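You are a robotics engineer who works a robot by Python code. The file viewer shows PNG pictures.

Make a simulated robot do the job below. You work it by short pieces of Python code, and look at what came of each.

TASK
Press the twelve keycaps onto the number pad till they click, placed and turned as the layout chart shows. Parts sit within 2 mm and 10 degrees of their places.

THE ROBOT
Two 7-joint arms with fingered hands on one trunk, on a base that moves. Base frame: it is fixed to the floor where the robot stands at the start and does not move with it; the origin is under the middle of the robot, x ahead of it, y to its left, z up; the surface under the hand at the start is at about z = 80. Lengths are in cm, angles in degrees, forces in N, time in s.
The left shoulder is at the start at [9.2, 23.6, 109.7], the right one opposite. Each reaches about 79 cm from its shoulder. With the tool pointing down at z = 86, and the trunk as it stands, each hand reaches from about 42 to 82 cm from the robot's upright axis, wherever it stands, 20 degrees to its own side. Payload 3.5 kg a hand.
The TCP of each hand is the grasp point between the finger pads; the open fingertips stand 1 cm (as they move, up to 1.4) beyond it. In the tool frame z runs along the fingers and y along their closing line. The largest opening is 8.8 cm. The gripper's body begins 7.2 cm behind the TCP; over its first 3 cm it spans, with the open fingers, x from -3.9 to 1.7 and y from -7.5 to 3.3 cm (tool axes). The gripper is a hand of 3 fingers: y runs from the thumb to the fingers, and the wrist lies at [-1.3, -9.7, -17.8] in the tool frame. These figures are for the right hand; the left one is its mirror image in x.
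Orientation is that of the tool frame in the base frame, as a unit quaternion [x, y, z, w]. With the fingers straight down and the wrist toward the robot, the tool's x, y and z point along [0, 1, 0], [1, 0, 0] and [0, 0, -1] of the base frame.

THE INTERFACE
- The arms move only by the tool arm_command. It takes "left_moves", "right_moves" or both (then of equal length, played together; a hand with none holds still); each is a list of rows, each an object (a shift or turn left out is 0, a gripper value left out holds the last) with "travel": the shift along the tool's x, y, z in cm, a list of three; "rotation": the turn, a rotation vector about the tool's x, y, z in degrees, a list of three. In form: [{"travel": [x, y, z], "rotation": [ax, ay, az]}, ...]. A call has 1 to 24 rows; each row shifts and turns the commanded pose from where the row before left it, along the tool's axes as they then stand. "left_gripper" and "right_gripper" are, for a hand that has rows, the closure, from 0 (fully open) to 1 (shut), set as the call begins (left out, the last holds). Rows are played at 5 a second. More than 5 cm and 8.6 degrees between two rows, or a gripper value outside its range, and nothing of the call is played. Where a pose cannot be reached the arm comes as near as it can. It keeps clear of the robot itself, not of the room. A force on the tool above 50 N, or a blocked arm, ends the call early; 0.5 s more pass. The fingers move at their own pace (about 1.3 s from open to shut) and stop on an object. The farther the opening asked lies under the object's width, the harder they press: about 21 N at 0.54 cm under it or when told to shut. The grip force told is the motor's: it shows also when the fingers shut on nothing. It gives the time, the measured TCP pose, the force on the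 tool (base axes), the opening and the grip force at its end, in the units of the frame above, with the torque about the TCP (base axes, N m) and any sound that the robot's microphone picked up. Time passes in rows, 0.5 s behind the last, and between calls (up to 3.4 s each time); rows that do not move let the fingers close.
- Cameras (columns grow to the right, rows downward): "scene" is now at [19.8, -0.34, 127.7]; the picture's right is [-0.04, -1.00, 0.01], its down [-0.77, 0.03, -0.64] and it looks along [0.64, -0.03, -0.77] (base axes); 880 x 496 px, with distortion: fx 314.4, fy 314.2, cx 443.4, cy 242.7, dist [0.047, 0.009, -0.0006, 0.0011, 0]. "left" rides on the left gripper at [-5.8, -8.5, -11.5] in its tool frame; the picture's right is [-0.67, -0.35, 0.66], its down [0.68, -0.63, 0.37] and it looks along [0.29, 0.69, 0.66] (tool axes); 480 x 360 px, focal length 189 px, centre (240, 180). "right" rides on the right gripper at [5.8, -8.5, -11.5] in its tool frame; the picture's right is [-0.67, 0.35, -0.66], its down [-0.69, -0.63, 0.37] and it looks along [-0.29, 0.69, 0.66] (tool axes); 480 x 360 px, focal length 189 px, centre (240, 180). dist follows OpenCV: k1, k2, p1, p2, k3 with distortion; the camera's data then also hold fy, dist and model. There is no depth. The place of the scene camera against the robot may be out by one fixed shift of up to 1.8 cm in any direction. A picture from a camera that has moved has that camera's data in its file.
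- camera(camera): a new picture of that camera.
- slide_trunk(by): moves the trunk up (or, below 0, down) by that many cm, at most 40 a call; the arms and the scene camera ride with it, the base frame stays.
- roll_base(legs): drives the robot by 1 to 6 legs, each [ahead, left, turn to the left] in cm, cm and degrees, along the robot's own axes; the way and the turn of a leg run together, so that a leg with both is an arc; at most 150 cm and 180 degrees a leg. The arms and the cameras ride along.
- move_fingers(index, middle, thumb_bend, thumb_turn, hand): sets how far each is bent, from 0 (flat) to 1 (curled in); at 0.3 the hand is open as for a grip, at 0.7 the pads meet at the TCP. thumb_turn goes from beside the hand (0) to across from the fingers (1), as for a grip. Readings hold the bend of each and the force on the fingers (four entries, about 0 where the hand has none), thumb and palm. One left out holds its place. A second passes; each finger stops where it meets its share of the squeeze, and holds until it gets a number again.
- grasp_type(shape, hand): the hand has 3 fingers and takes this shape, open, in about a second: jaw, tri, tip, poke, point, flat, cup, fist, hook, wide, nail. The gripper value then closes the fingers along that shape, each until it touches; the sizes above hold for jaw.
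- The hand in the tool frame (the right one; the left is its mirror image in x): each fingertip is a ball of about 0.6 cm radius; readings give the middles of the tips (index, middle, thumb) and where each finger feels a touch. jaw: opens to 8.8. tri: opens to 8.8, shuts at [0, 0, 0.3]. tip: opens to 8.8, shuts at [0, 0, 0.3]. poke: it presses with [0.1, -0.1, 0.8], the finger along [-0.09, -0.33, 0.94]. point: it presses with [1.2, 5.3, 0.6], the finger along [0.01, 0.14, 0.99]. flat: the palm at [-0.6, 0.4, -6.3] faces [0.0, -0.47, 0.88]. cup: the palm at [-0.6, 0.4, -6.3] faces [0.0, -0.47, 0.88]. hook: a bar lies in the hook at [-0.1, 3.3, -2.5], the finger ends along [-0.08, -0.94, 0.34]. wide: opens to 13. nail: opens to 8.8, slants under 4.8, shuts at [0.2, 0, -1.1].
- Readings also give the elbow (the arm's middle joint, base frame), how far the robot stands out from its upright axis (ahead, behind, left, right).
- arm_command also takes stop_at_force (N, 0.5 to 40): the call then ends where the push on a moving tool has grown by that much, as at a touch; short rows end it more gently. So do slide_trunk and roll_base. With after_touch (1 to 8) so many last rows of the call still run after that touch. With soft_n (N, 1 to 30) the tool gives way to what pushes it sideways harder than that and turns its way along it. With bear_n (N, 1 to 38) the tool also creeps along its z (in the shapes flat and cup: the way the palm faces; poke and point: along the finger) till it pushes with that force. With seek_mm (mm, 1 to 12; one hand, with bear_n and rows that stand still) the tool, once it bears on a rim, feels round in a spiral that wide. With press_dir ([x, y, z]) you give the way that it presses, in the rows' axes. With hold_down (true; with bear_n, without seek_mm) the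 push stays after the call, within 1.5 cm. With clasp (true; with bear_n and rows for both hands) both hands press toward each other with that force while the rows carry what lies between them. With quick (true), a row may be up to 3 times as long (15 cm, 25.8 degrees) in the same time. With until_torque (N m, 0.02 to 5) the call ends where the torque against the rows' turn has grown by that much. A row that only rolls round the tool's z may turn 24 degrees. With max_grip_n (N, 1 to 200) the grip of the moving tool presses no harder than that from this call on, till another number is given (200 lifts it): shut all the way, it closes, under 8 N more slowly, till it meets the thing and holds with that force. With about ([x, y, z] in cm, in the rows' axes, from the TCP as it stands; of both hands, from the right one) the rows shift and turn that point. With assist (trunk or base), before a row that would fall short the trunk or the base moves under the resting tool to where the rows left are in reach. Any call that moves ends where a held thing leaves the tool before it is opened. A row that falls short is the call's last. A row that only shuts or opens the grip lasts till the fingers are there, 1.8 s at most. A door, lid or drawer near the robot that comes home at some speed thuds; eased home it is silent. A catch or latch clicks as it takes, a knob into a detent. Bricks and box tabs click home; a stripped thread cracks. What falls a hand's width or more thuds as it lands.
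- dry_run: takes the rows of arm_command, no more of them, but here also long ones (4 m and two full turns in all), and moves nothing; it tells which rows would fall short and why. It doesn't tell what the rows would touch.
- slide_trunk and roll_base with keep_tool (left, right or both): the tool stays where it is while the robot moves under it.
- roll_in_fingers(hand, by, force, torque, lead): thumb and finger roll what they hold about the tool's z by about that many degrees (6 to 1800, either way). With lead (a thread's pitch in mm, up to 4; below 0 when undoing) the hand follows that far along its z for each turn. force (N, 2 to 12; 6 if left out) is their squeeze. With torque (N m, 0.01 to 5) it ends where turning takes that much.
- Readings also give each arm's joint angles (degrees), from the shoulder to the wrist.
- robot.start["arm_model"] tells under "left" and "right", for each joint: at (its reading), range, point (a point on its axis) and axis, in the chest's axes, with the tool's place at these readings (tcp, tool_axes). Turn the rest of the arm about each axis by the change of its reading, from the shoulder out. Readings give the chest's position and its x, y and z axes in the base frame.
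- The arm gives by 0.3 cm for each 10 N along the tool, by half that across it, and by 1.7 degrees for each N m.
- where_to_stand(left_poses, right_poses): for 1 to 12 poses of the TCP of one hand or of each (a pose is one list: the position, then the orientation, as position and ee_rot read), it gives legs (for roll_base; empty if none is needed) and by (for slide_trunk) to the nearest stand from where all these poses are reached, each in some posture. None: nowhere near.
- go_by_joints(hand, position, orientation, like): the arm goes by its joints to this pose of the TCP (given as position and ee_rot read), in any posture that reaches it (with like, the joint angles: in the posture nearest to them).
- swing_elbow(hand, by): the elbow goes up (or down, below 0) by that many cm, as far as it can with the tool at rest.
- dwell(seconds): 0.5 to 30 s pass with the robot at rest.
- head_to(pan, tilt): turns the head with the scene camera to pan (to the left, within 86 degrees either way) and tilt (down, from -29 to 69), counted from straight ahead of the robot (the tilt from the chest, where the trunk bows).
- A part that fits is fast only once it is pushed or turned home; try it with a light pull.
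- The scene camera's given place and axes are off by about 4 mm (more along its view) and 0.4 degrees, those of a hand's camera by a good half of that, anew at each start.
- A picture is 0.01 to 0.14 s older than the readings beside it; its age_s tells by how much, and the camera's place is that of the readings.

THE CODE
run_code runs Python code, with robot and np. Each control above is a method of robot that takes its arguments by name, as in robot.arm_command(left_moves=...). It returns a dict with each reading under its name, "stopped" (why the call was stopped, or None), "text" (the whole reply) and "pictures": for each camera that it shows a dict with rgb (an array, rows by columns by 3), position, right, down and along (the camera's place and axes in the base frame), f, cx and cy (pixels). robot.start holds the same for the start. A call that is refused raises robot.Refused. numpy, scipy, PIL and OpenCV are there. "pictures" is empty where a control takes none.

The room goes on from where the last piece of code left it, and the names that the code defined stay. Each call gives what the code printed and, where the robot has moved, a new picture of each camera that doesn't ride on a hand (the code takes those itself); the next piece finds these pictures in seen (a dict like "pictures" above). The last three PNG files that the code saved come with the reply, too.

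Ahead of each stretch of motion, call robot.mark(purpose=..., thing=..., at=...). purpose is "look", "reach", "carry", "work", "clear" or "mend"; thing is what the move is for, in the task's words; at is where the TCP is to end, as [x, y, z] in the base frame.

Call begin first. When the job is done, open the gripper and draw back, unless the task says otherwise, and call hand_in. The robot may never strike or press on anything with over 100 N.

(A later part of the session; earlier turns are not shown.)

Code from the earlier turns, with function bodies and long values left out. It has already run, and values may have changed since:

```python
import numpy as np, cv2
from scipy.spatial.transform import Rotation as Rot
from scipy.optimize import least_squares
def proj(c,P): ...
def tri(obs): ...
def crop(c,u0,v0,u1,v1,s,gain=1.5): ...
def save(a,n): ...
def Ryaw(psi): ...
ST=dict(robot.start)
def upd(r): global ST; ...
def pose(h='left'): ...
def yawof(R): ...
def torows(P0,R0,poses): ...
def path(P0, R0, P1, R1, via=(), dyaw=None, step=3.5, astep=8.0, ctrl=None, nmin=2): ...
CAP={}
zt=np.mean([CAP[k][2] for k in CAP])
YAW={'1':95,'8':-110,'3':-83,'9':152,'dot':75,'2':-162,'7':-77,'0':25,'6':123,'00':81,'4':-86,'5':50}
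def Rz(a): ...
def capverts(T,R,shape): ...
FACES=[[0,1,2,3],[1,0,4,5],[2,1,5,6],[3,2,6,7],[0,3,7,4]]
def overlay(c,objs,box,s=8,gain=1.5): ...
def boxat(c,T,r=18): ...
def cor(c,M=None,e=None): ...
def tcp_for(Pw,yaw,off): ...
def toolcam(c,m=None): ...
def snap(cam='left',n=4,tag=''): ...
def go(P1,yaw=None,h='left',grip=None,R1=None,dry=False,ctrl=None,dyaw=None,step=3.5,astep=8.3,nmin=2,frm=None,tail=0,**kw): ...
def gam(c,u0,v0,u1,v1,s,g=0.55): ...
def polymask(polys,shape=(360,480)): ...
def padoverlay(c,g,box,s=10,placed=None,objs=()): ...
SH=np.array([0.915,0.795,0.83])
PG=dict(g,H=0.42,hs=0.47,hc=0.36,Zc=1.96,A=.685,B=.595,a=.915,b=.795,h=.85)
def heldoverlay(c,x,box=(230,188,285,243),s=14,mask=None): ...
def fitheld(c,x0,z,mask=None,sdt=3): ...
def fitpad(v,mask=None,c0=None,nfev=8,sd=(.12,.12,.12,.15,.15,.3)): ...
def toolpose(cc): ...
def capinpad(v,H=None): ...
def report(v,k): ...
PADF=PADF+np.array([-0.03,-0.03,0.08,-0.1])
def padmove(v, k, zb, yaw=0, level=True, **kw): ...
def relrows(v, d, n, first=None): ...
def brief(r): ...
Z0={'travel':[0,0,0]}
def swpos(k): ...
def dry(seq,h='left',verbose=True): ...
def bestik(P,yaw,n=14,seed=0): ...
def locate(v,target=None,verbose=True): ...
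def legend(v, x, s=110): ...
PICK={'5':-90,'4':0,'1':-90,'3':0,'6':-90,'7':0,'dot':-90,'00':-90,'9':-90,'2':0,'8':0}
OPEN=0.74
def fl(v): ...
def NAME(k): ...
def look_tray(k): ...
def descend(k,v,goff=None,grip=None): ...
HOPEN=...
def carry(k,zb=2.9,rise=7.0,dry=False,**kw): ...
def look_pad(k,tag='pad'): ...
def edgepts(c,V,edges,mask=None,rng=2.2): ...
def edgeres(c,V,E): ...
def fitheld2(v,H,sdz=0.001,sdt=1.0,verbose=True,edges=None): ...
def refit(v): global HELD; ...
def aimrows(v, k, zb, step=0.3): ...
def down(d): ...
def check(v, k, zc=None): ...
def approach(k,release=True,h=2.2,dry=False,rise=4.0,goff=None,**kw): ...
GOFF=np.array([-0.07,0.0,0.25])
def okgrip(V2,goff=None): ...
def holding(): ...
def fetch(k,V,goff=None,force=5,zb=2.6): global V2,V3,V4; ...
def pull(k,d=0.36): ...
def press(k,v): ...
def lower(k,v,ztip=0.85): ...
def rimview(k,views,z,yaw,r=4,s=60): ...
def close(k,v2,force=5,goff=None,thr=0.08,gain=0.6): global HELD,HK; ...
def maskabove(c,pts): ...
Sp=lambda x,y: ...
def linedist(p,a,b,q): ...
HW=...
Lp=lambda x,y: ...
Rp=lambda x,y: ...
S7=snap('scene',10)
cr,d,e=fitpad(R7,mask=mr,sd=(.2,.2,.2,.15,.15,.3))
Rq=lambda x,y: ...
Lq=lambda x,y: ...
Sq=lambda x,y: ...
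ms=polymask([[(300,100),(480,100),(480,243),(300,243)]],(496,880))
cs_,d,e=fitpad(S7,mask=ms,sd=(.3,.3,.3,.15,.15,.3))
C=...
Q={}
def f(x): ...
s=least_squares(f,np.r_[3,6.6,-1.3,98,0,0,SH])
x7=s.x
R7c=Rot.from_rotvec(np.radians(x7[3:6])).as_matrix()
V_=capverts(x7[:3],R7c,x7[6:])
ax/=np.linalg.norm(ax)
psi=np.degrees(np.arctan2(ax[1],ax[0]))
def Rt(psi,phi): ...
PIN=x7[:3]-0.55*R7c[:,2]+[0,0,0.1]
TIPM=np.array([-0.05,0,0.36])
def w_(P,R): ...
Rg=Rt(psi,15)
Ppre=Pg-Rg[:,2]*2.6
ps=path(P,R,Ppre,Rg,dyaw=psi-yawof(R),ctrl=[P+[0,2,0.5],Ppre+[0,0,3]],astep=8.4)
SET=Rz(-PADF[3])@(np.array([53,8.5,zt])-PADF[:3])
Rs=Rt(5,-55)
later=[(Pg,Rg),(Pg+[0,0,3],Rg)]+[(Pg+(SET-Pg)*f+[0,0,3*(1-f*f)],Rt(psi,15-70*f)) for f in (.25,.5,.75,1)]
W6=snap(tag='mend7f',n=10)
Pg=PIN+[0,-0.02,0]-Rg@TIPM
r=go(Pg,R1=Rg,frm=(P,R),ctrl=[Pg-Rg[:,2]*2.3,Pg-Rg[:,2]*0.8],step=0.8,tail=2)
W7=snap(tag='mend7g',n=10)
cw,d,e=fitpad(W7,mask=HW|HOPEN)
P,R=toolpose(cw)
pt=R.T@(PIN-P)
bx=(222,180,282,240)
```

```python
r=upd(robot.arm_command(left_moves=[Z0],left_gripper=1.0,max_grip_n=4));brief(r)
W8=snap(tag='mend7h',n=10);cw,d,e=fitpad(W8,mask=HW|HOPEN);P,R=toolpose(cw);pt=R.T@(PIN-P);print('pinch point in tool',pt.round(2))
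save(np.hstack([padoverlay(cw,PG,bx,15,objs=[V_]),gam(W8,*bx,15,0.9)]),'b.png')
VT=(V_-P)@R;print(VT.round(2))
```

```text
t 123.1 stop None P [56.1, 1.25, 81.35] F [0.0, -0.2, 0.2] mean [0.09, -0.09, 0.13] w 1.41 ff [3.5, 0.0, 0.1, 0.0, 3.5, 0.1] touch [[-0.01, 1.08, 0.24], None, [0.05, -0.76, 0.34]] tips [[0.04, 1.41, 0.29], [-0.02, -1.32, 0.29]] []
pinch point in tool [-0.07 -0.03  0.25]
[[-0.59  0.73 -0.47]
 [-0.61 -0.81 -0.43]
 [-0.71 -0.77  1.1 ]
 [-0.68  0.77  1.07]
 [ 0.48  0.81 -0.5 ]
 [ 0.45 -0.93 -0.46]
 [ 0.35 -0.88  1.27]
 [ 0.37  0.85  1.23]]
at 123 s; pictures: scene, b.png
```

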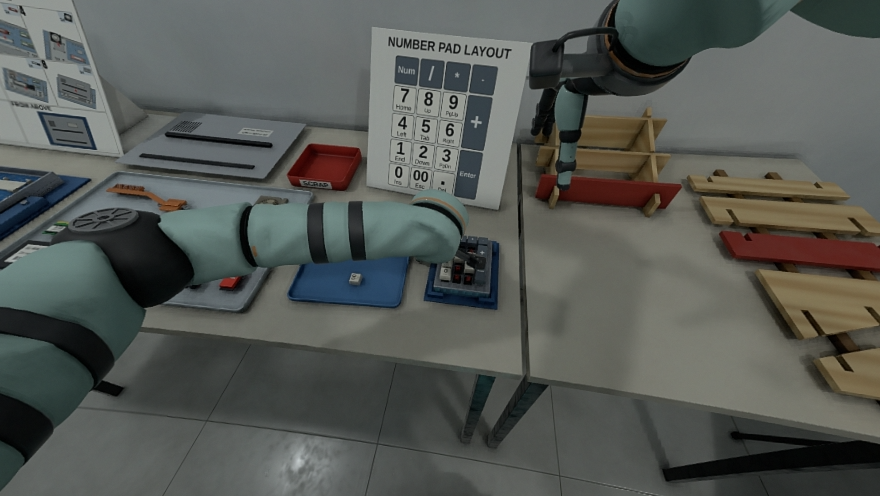

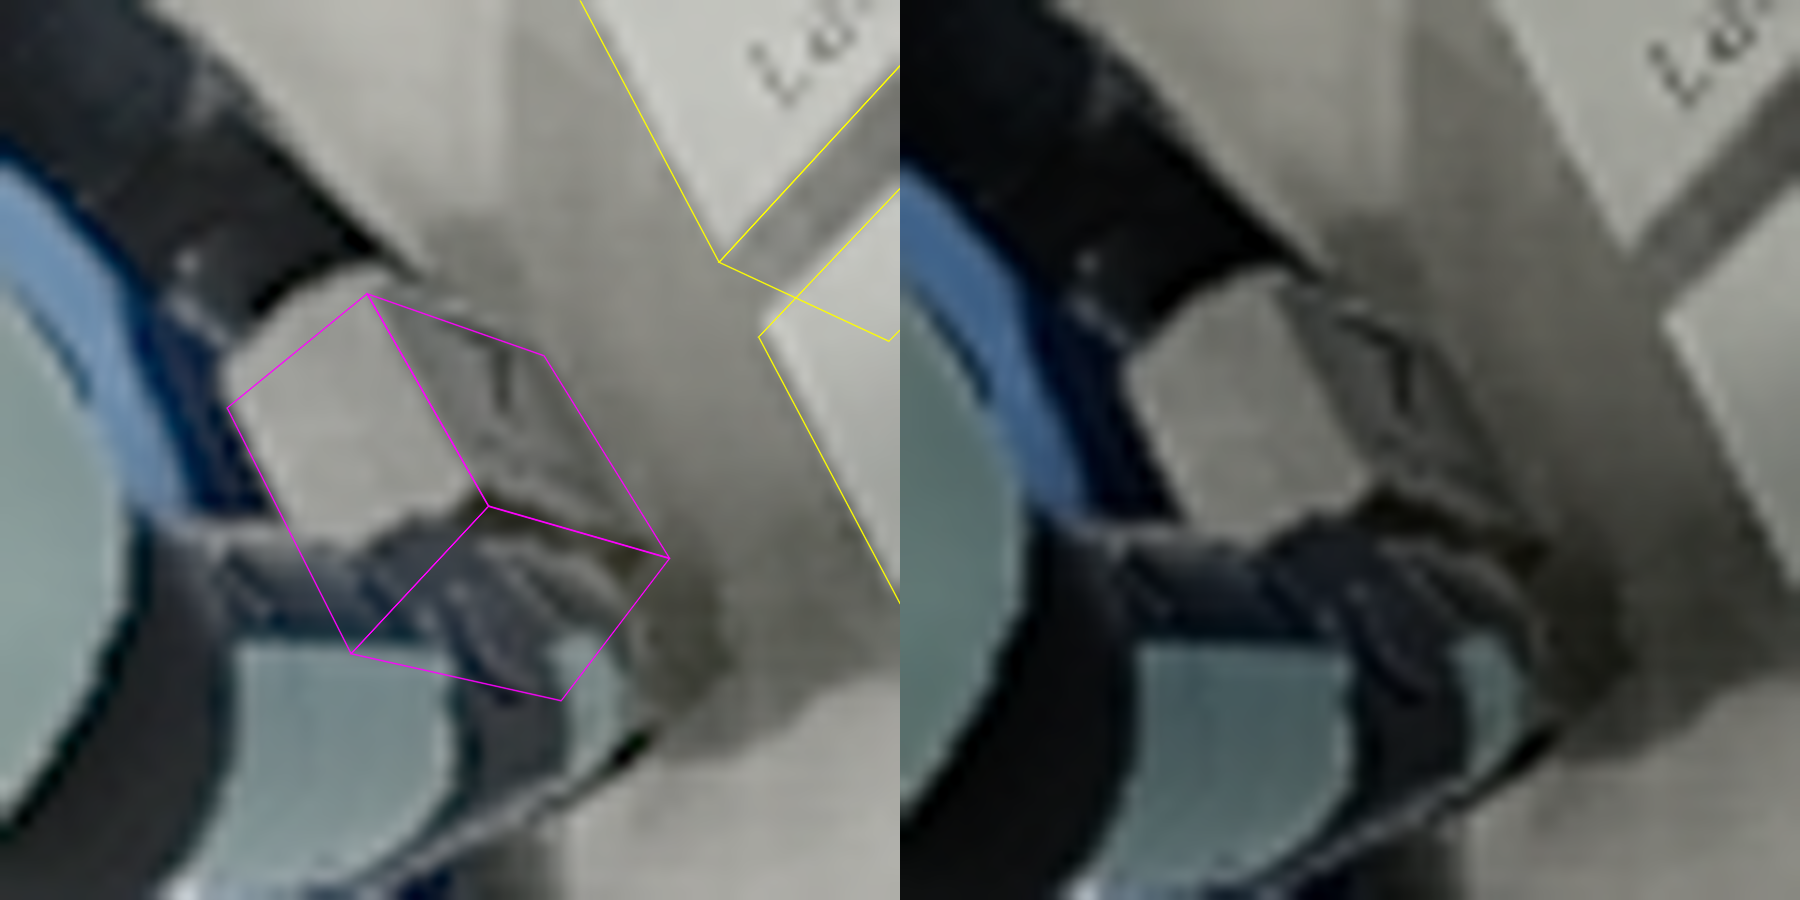

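```python
VT=VT+[0,0.17,0];zf=zt-1.0-PADF[2]
low=(VT@Rs.T)[:,2].min();print('lowest vertex rel. TCP',low,'tilt of cap',np.degrees(np.arccos(((VT[:4].mean(0)-VT[4:].mean(0))@Rs.T)[2]/1.06)))
Ps=np.r_[SET[:2],zf-low];Ps1=Ps+[0,0,0.7]
lead=[(P+[0,0,1.0],R)]
def bez(C,t):
    while len(C)>1:C=[a*(1-t)+b*t for a,b in zip(C[:-1],C[1:])]
    return C[0]
ps=[]
for t in np.linspace(0,1,12)[1:]:
    u=0.6*t+0.4*t*t*(3-2*t);ps.append((bez([lead[0][0],P+[0,0,5],Ps1+[0,0,4],Ps1],u),Rt(psi+(5-psi)*u,15-70*u)))
rows=torows(P,R,lead+ps)+[Z0]*2;print(max(np.linalg.norm(r_.get('rotation',[0])) for r_ in rows),robot.dry_run(left_moves=rows)['text'])
robot.mark(purpose='mend',thing='keycap 7',at=fl(w_(Ps,Rs)[0]))
r=upd(robot.arm_command(left_moves=rows));brief(r);print(ST['left_elbow'],ST['left_joint angles'])
W9=snap(tag='mend7i',n=10);Pw,Rw=locate(W9);print('lowest vertex z',(Pw+VT@Rw.T)[:,2].min().round(2),'floor',round(zt-1.0,2))
tc=toolcam(W9);im=gam(W9,*bx,15,0.9).copy();p=(proj(tc,VT)-bx[:2])*15
for f_ in FACES:cv2.polylines(im,[np.int32(p[f_])],True,(255,0,255),1)
save(crop(W9,0,0,480,360,2,1.6),'a.png');save(np.hstack([im,gam(W9,*bx,15,0.9)]),'b.png')
S7=snap('scene',8);save(gam(S7,330,220,420,310,10,0.8),'c.png')
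```

```text
lowest vertex rel. TCP -1.0133448258295288 tilt of cap 31.216076245640043
7.626899795053365 every row is in reach
left fingertips at the last pose, as now bent (base frame): [[54.4, 8.1, 82.1], [53.0, 12.3, 84.1], [51.7, 8.4, 82.0]]
t 126.9 stop None P [53.05, 8.48, 82.18] F [-0.5, -0.4, 0.5] mean [0.15, -0.06, 0.02] w 0.89 ff [4.8, 0.1, 0.2, 0.0, 4.8, 0.0] touch [[-0.03, 1.07, 0.39], None, [-0.07, -0.77, 0.29]] tips [[-0.03, 1.37, 0.37], [-0.11, -1.21, 0.27]] []
[25.97, 45.68, 97.25] [49.2, 59.8, -54.7, 107.4, 62.0, -21.6, 79.8]
  used [] e [0. 0. 0. 0. 0. 0.] rms 0.0
lowest vertex z 81.17 floor 80.44
at 127 s; pictures: scene, a.png, b.png, c.png
```

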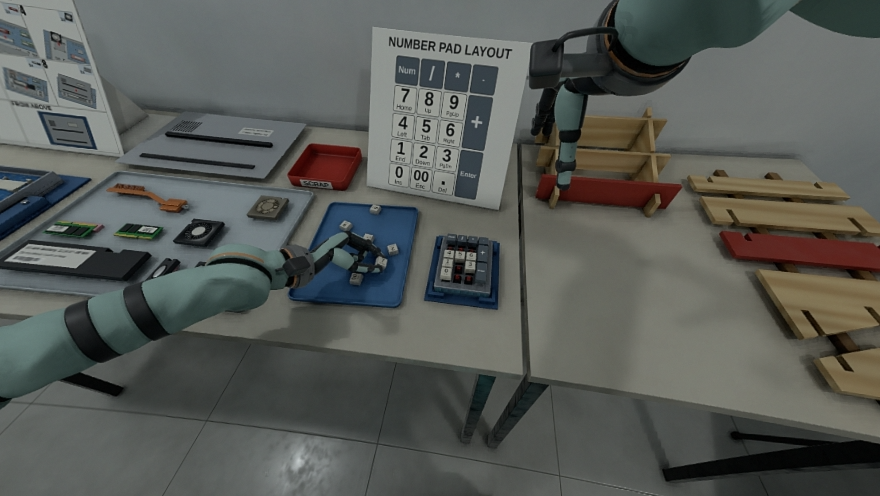

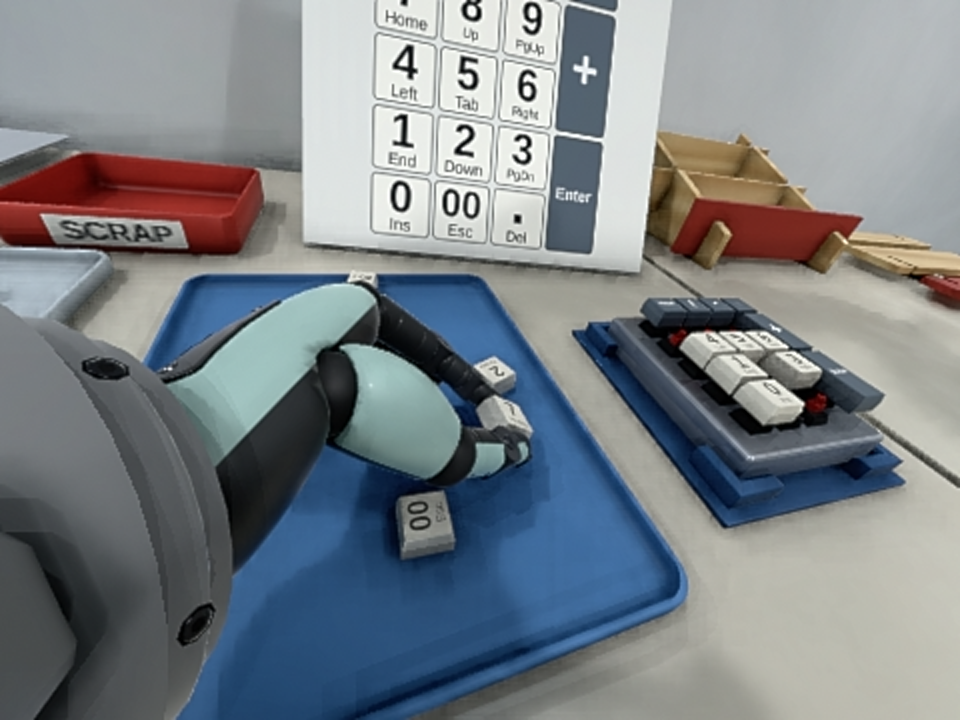

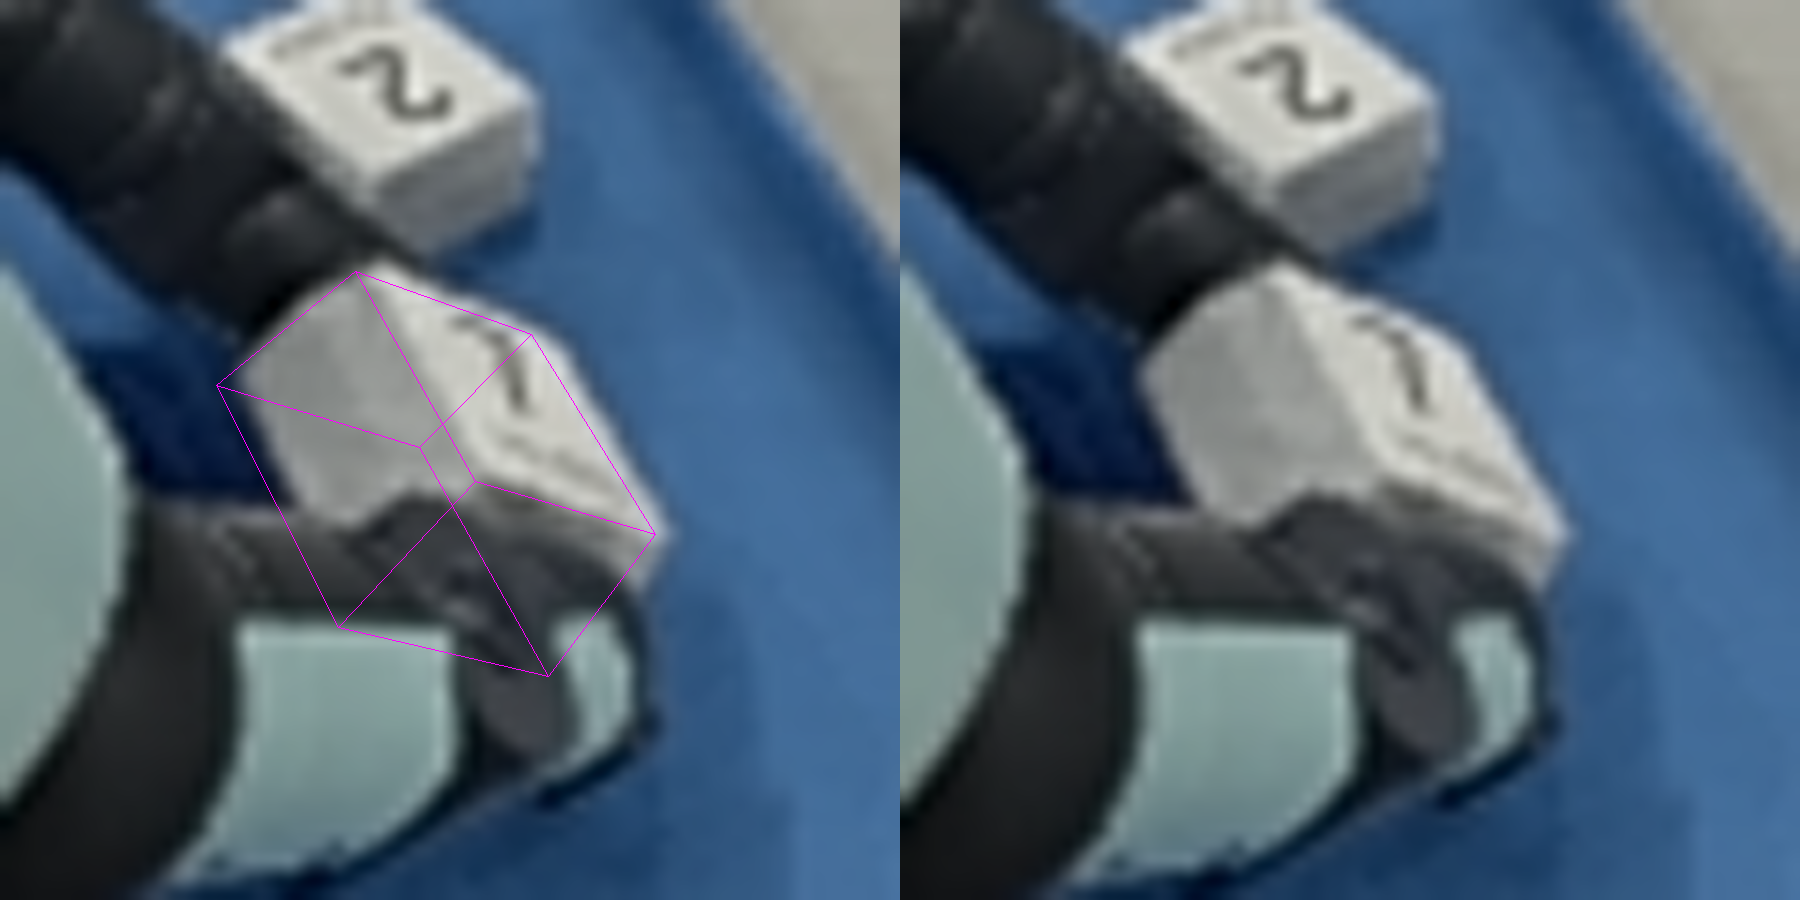

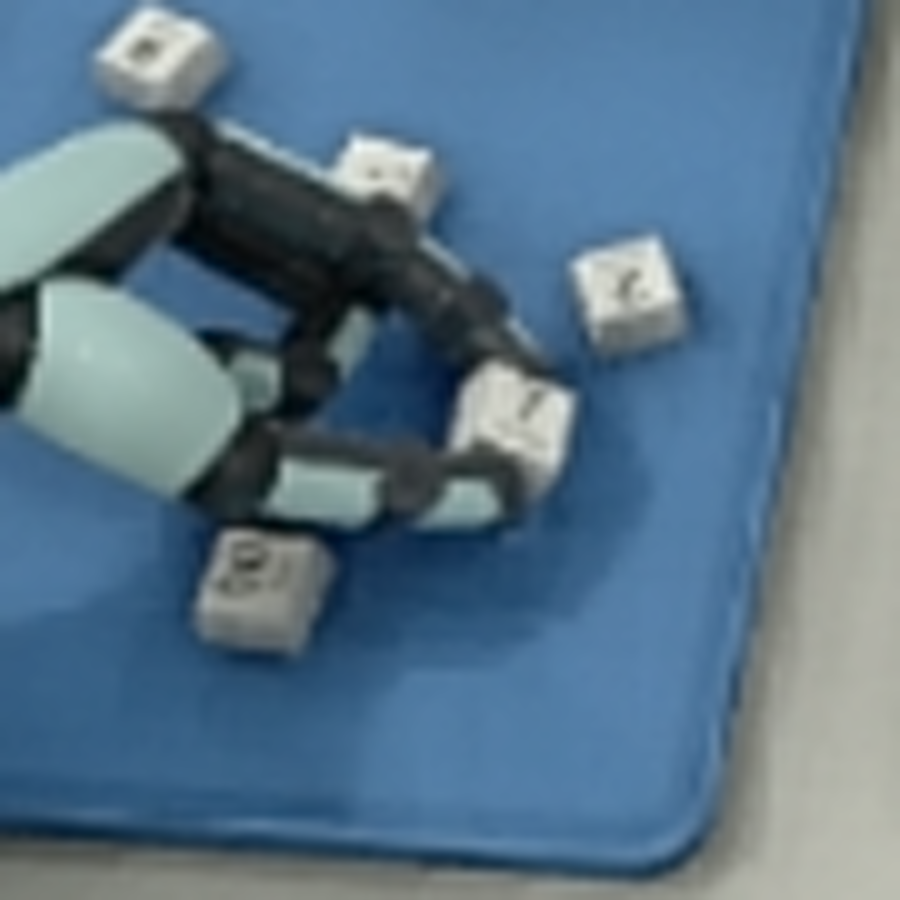

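```python
v=snap(tag='hold7',n=8);s=snap('scene',n=4)
save(crop(v,0,0,480,360,2,1.5),'a.png');save(crop(s,250,150,650,400,3,1.2),'b.png')
P,R=pose();print(P,R.round(3));print(ST['left_fingertips'],ST['left_finger forces'],ST['left_grip_width'])
print((P+VT@R.T).round(2))
tips=np.array(ST['left_fingertips']);print((P+tips@R.T).round(2))
print(GOFF,zt)
```

```text
[53.05  8.48 82.18] [[ 0.062  0.996 -0.061]
 [ 0.574 -0.086 -0.814]
 [-0.816  0.016 -0.577]]
[[-0.03, 1.37, 0.37], [0.68, -0.3, -4.63], [-0.11, -1.21, 0.27]] [4.8, 0.1, 0.2, 0.0, 4.8, 0.0] 0.89
[[53.93  8.45 82.94]
 [52.4   8.53 82.92]
 [52.34  7.23 82.11]
 [53.87  7.14 82.14]
 [54.09  9.08 82.09]
 [52.35  9.18 82.06]
 [52.28  7.7  81.15]
 [54.02  7.61 81.18]]
[[54.39  8.04 82.01]
 [53.08 12.67 84.29]
 [51.82  8.3  82.09]]
[-0.07  0.    0.25] 81.44271745164866
at 127 s; pictures: a.png, b.png
```

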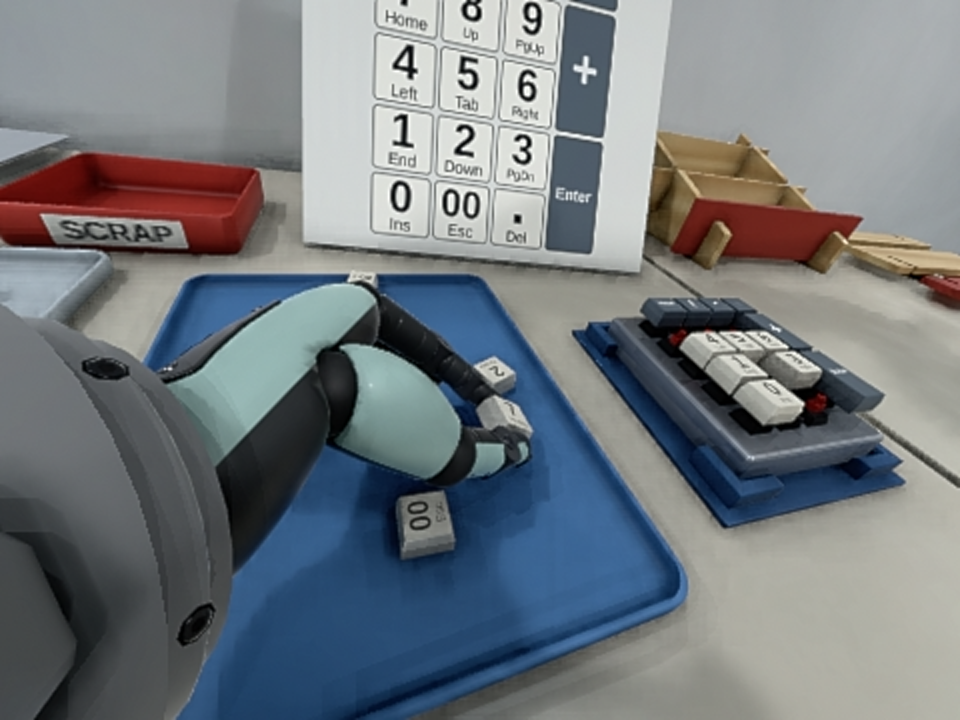

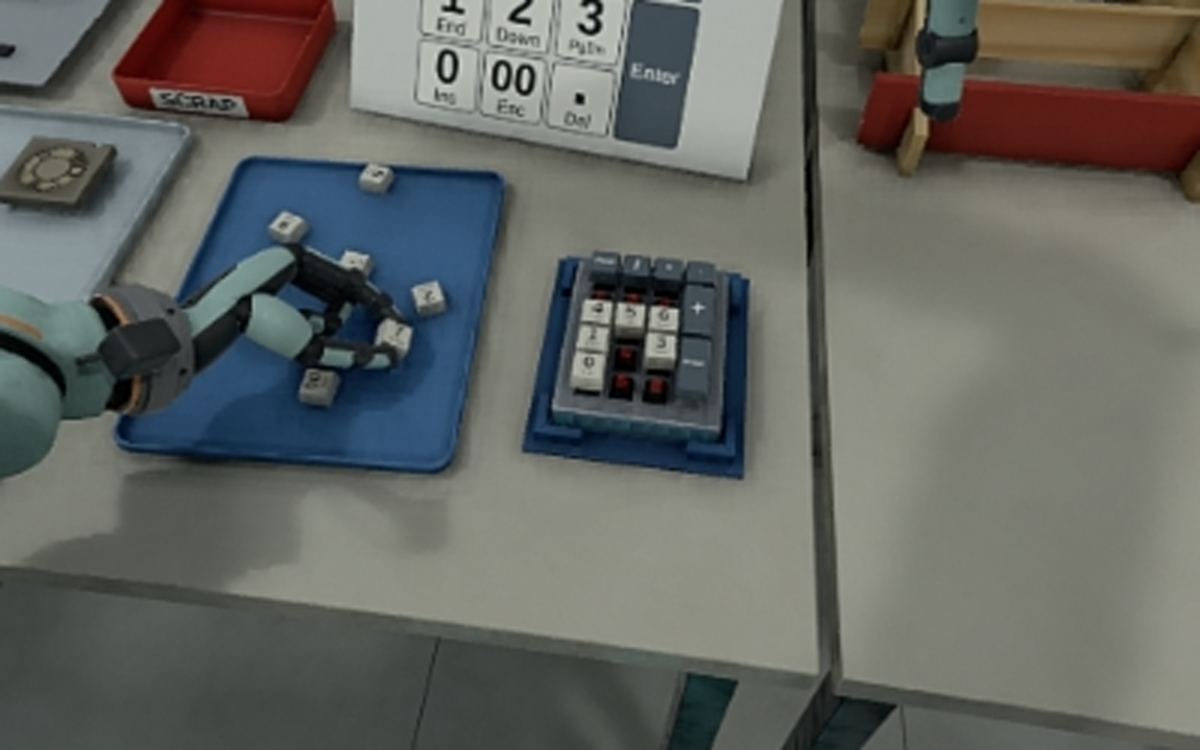

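```python
robot.mark(purpose='mend',thing='keycap 7',at=[53.05,8.48,81.5])
P,R=pose()
rows=[{'travel':fl(R.T@np.array([0,0,-0.17]))}]*4+[Z0]*2
r=upd(robot.arm_command(left_moves=rows,stop_at_force=2.5));brief(r)
v=snap(tag='down7',n=6);save(crop(v,190,160,330,280,6,1.5),'a.png')
```

```text
t 128.3 stop None P [53.06, 8.58, 81.53] F [-0.8, -0.1, -0.1] mean [0.46, -0.36, 0.07] w 0.89 ff [4.9, 0.0, 0.0, 0.0, 4.9, 0.0] touch [[-0.05, 1.01, 0.4], None, [-0.09, -0.8, 0.3]] tips [[-0.03, 1.37, 0.37], [-0.11, -1.21, 0.27]] []
at 128 s; pictures: scene, a.png
```

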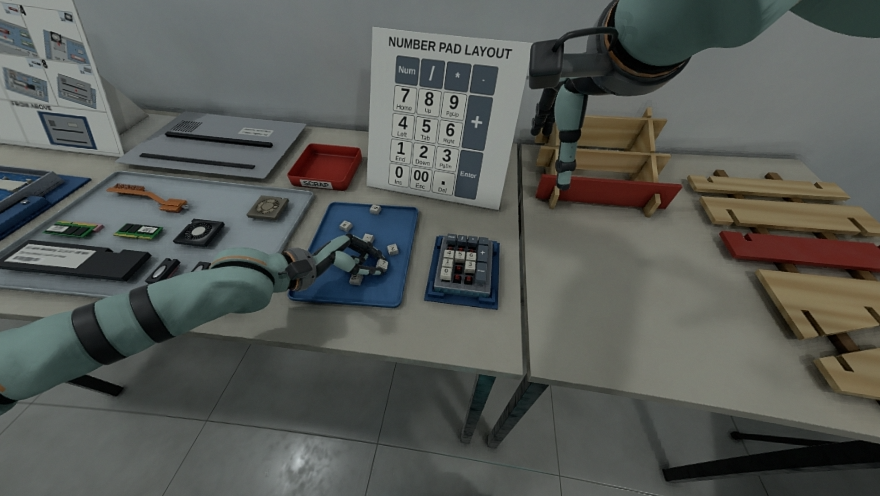

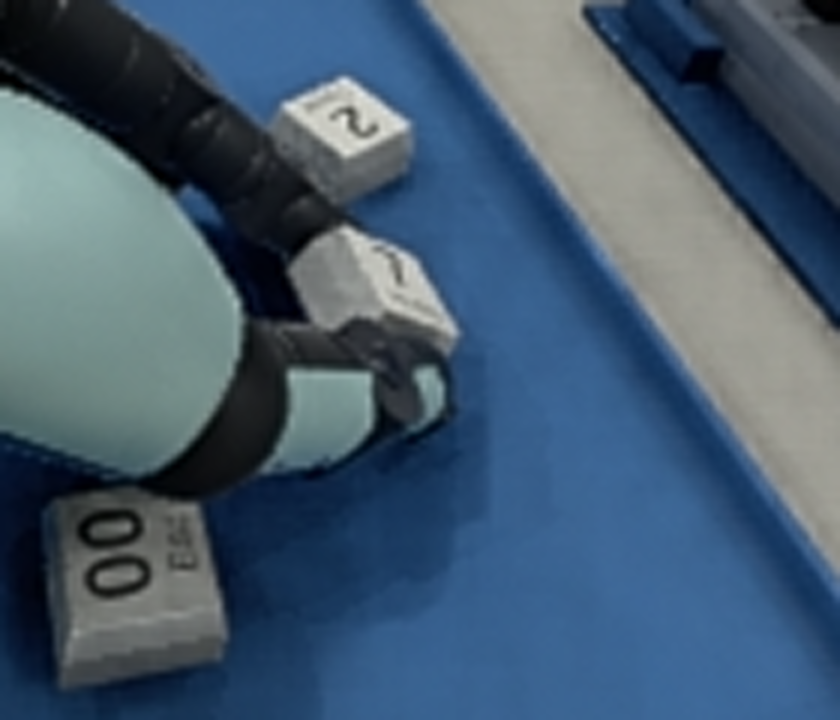

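```python
r=upd(robot.arm_command(left_moves=[Z0]*3,left_gripper=OPEN));brief(r)
v=snap(tag='rel7',n=6);save(crop(v,190,160,330,280,6,1.5),'a.png')
```

```text
t 129.9 stop None P [53.06, 8.59, 81.54] F [0.0, -0.4, -0.2] mean [-0.1, -0.1, -0.04] w 2.46 ff [0.0, 0.1, 0.0, 0.1, 0.1, 0.0] touch None tips [[0.01, 1.81, 0.25], [0.08, -1.7, 0.16]] []
at 130 s; pictures: scene, a.png
```

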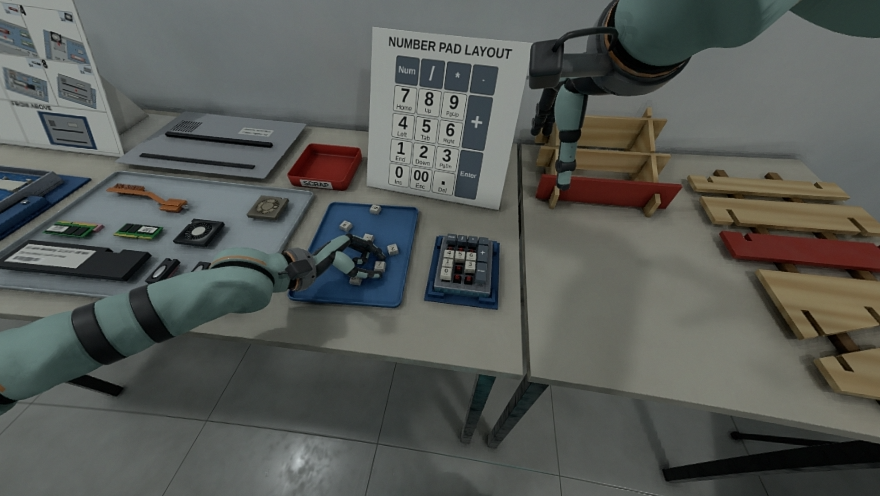

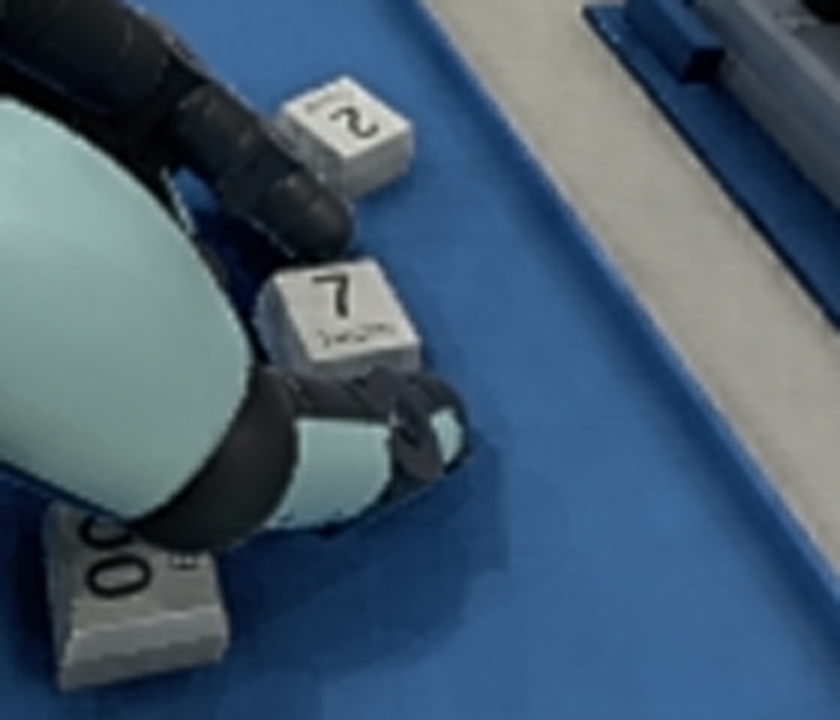

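```python
CAP['7']=np.array([53.15,8.55,zt]);YAW['7']=-5.;PICK['7']=-90
P,R=locate(v,'7');x=v['tgt'];print(x,P)
cc=cor(v,e=v['e']);save(overlay(cc,[(np.r_[x[:2],zt],Rz(x[2]),SH)],(215,180,285,250),10,1.7),'a.png')
CAP['7']=np.r_[x[:2],zt];YAW['7']=x[2]
print(yawof(pose()[1]),ST['left_joint angles'] if 'left_joint angles' in ST else [k for k in ST if 'joint' in k])
G2=np.array([-0.06,0,0.21])
yaw=YAW['7']+PICK['7'];T=tcp_for(CAP['7'],yaw,G2)+[0,0,2.2];P0,R0=pose()
lead=[(P0+[0,0,0.7],R0),(P0+[0,0,1.7],R0)]
ps=path(lead[-1][0],R0,T,Ryaw(yaw),ctrl=[P0+[0,0,3.5],T+[0,0,1.0]],step=3.2,astep=8.4)
rows=torows(P0,R0,lead+ps)+[Z0]
print(len(rows),robot.dry_run(left_moves=rows)['text'].split('\nleft fingertips')[0])
for p,Rr in lead+ps:
    print((p+np.array(ST['left_fingertips'])@Rr.T).round(1).tolist())
```

```text
used [] e [0. 0. 0. 0. 0. 0.] rms 0.0
  target 7 shift [ 0.11 -0.07 -0.35] res 7.7
[53.25779303  8.4836455  -5.34585324] [53.05308123  8.5159473  81.55587567]
-4.916200982446293 [48.7, 59.2, -55.1, 106.5, 61.6, -20.7, 78.9]
19 every row is in reach
[[54.8, 8.2, 82.1], [52.9, 12.3, 83.8], [51.4, 8.7, 82.1]]
[[54.8, 8.2, 83.1], [52.9, 12.3, 84.8], [51.4, 8.7, 83.1]]
[[54.8, 8.1, 83.3], [53.1, 12.2, 85.2], [51.4, 8.8, 83.3]]
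[[54.8, 8.0, 83.5], [53.4, 12.1, 85.6], [51.4, 8.9, 83.5]]
[[54.7, 7.8, 83.8], [53.7, 12.0, 86.0], [51.4, 9.1, 83.7]]
[[54.7, 7.7, 84.0], [54.0, 11.8, 86.4], [51.5, 9.2, 83.9]]
[[54.6, 7.5, 84.1], [54.2, 11.5, 86.8], [51.6, 9.4, 84.1]]
[[54.5, 7.4, 84.3], [54.5, 11.2, 87.2], [51.8, 9.6, 84.3]]
[[54.4, 7.2, 84.3], [54.7, 10.9, 87.5], [51.9, 9.7, 84.4]]
[[54.3, 7.1, 84.4], [54.8, 10.5, 87.7], [52.1, 9.8, 84.4]]
[[54.1, 7.0, 84.4], [54.9, 10.2, 87.9], [52.3, 10.0, 84.4]]
[[54.0, 6.9, 84.3], [54.9, 9.9, 88.0], [52.5, 10.0, 84.4]]
[[53.8, 6.8, 84.2], [54.8, 9.6, 88.0], [52.7, 10.1, 84.3]]
[[53.7, 6.7, 84.1], [54.7, 9.3, 88.0], [52.9, 10.2, 84.2]]
[[53.5, 6.7, 84.0], [54.6, 9.1, 88.0], [53.1, 10.2, 84.1]]
[[53.4, 6.7, 83.9], [54.4, 9.0, 87.9], [53.3, 10.2, 83.9]]
[[53.3, 6.7, 83.7], [54.3, 8.9, 87.8], [53.4, 10.2, 83.8]]
[[53.2, 6.7, 83.6], [54.2, 8.9, 87.8], [53.6, 10.2, 83.7]]
at 130 s; pictures: scene, a.png
```

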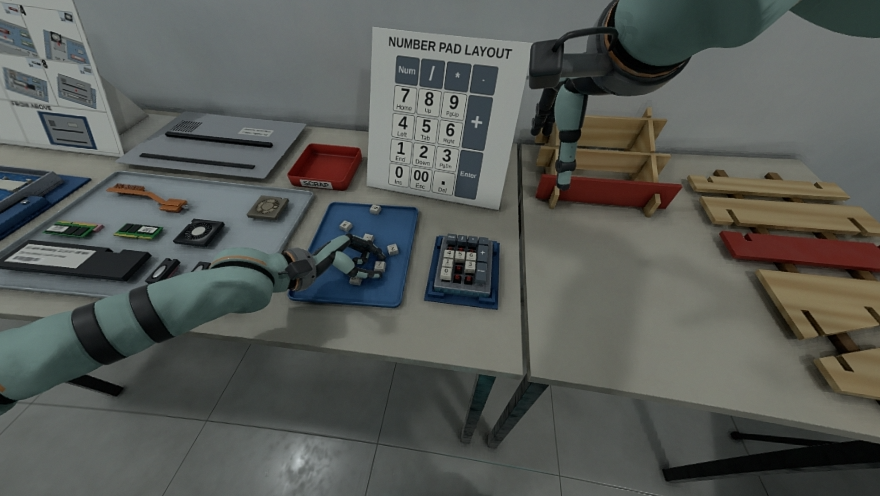

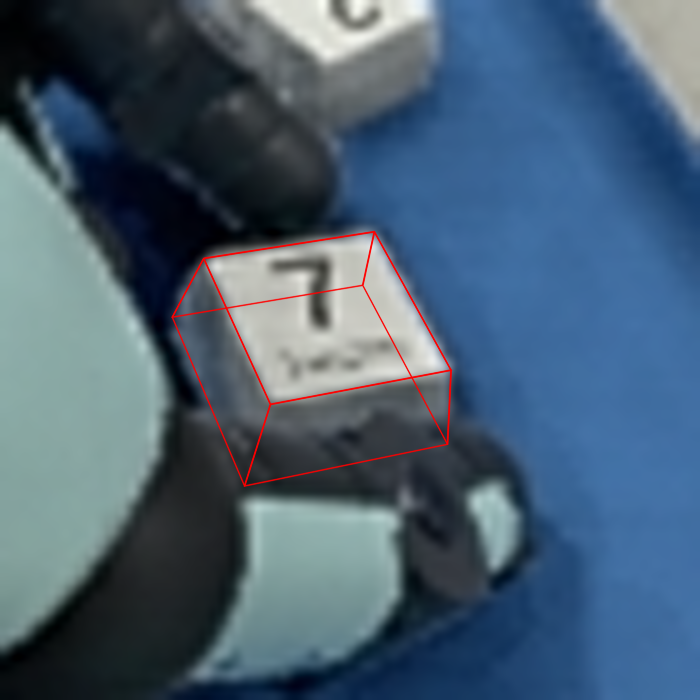

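```python
robot.mark(purpose='reach',thing='keycap 7',at=fl(T-[0,0,2.2]))
r=upd(robot.arm_command(left_moves=rows));brief(r)
V=look_tray('7')
```

```text
t 133.9 stop None P [53.28, 8.25, 83.96] F [1.6, -1.0, -0.1] mean None w 2.46 ff [0.0, 0.1, 0.1, 0.0, 0.0, 0.0] touch None tips [[0.01, 1.81, 0.25], [0.08, -1.7, 0.16]] []
  odd 8 [-0.11  0.01  1.5 ] 18.0
  used ['dot', '00'] e [ 0.02  0.07  0.04  0.03 -0.03  0.06] rms 0.41
  target 7 shift [ 0.01 -0.05 -0.27] res 5.7
  cap in tool [-0.1  -0.05  2.5 ] yaw err 0.5
at 134 s; pictures: scene, a.png, b.png
```

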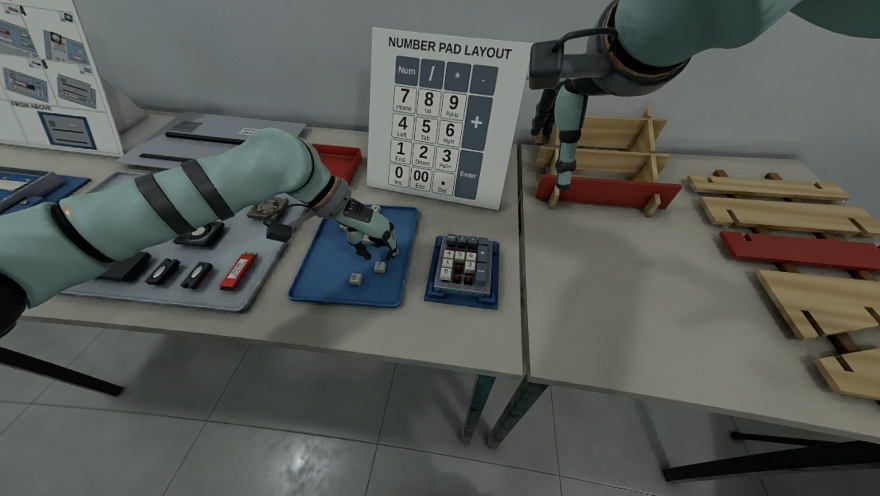

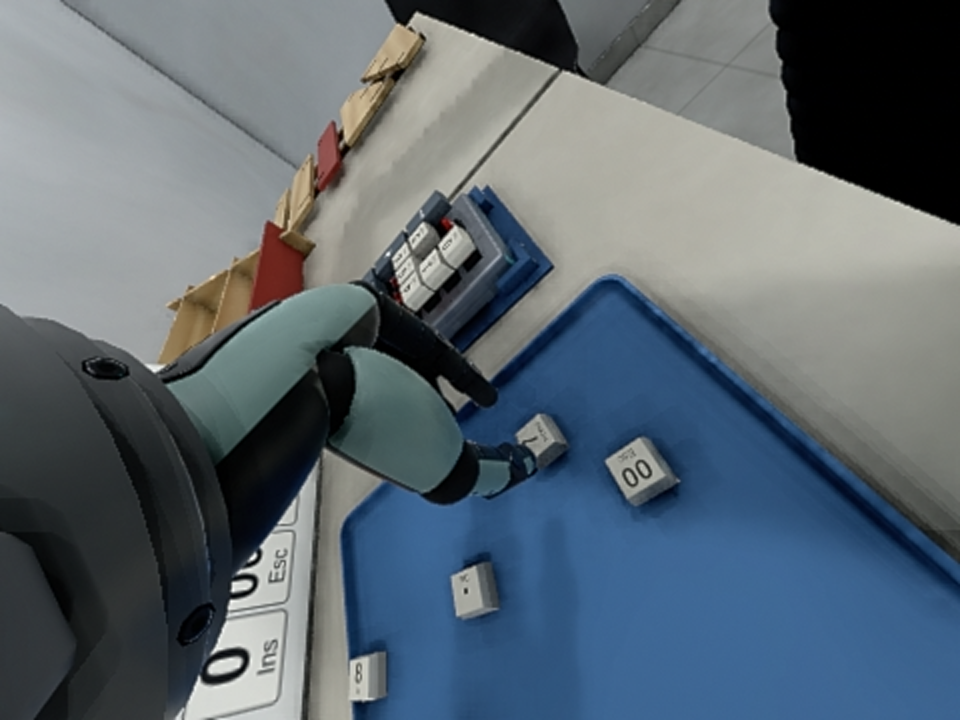

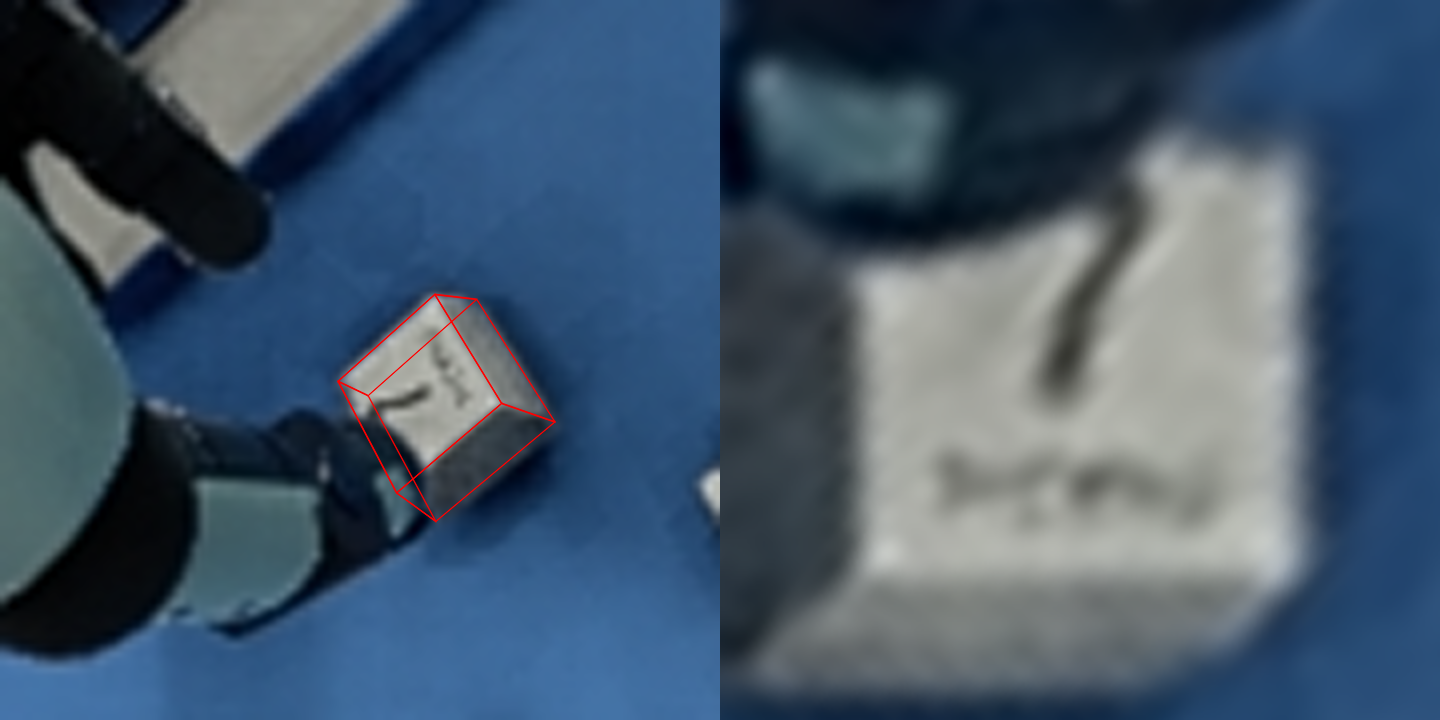

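```python
fetch('7',V,G2,5,zb=2.6)
```

```text
t 135.3 stop None P [53.3, 8.41, 81.68] F [-0.2, 0.0, -0.7] mean None w 2.46 ff [0.0, 0.0, 0.1, 0.0, 0.0, 0.0] touch None tips [[0.01, 1.81, 0.25], [0.08, -1.7, 0.16]] []
  used ['dot', '00'] e [ 0.03  0.08  0.05  0.02 -0.05  0.03] rms 0.45
  target 7 shift [ 0.01  0.01 -0.39] res 7.2
  cap in tool [-0.07  0.05  0.23] yaw err 0.4 tilt [-0.   0.2]
t 136.6 stop None P [53.29, 8.39, 81.71] F [0.1, 0.1, -1.2] mean [-0.01, 0.08, 0.0] w 1.3 ff [4.2, 0.0, 0.0, 0.1, 4.4, 0.1] touch [[-0.11, 0.73, 0.42], None, [-0.06, -0.92, 0.32]] tips [[-0.1, 1.13, 0.27], [0.0, -1.42, 0.21]] []
  used ['dot', '00'] e [ 0.05  0.06  0.01  0.03 -0.03  0.03] rms 0.35
  z in tool 0.22 expected 0.23
  edge fit [-0.13 -0.1   0.2   0.1  -0.06  0.27] grow 0.12 {(0, 1): (5, 0.12), (0, 3): (2, 0.29), (3, 7): (4, -0.02), (7, 6): (19, 0.12), (6, 5): (3, 0.12)}
10 every row is in reach
t 139.7 stop None P [54.97, -4.27, 86.03] F [1.0, 0.0, -0.4] mean None w 1.18 ff [4.2, 0.0, 0.0, 0.0, 4.2, 0.1] touch [[-0.15, 0.68, 0.42], None, [-0.12, -0.84, 0.31]] tips [[-0.12, 1.09, 0.35], [-0.01, -1.24, 0.22]] []
  pad fit [ 0.072 -0.065 -0.137 -0.128  0.134 -0.18 ] 0.38
cap bottom rel. switch [ 0.038 -0.05   2.416] (stem top 1.25) tilt [ 0.4 -0.1] yaw -90.5
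  edge fit [-0.18 -0.16  0.2  -0.2   0.03  1.48] grow 0.21 {(0, 1): (5, 0.12), (0, 3): (2, 0.7), (3, 7): (4, 0.31), (7, 6): (20, 0.2), (6, 5): (5, 0.34)}
cap bottom rel. switch [-0.012  0.012  2.416] (stem top 1.25) tilt [ 0.4 -0.1] yaw -91.7
at 140 s; pictures: scene, c.png, a.png, b.png
```

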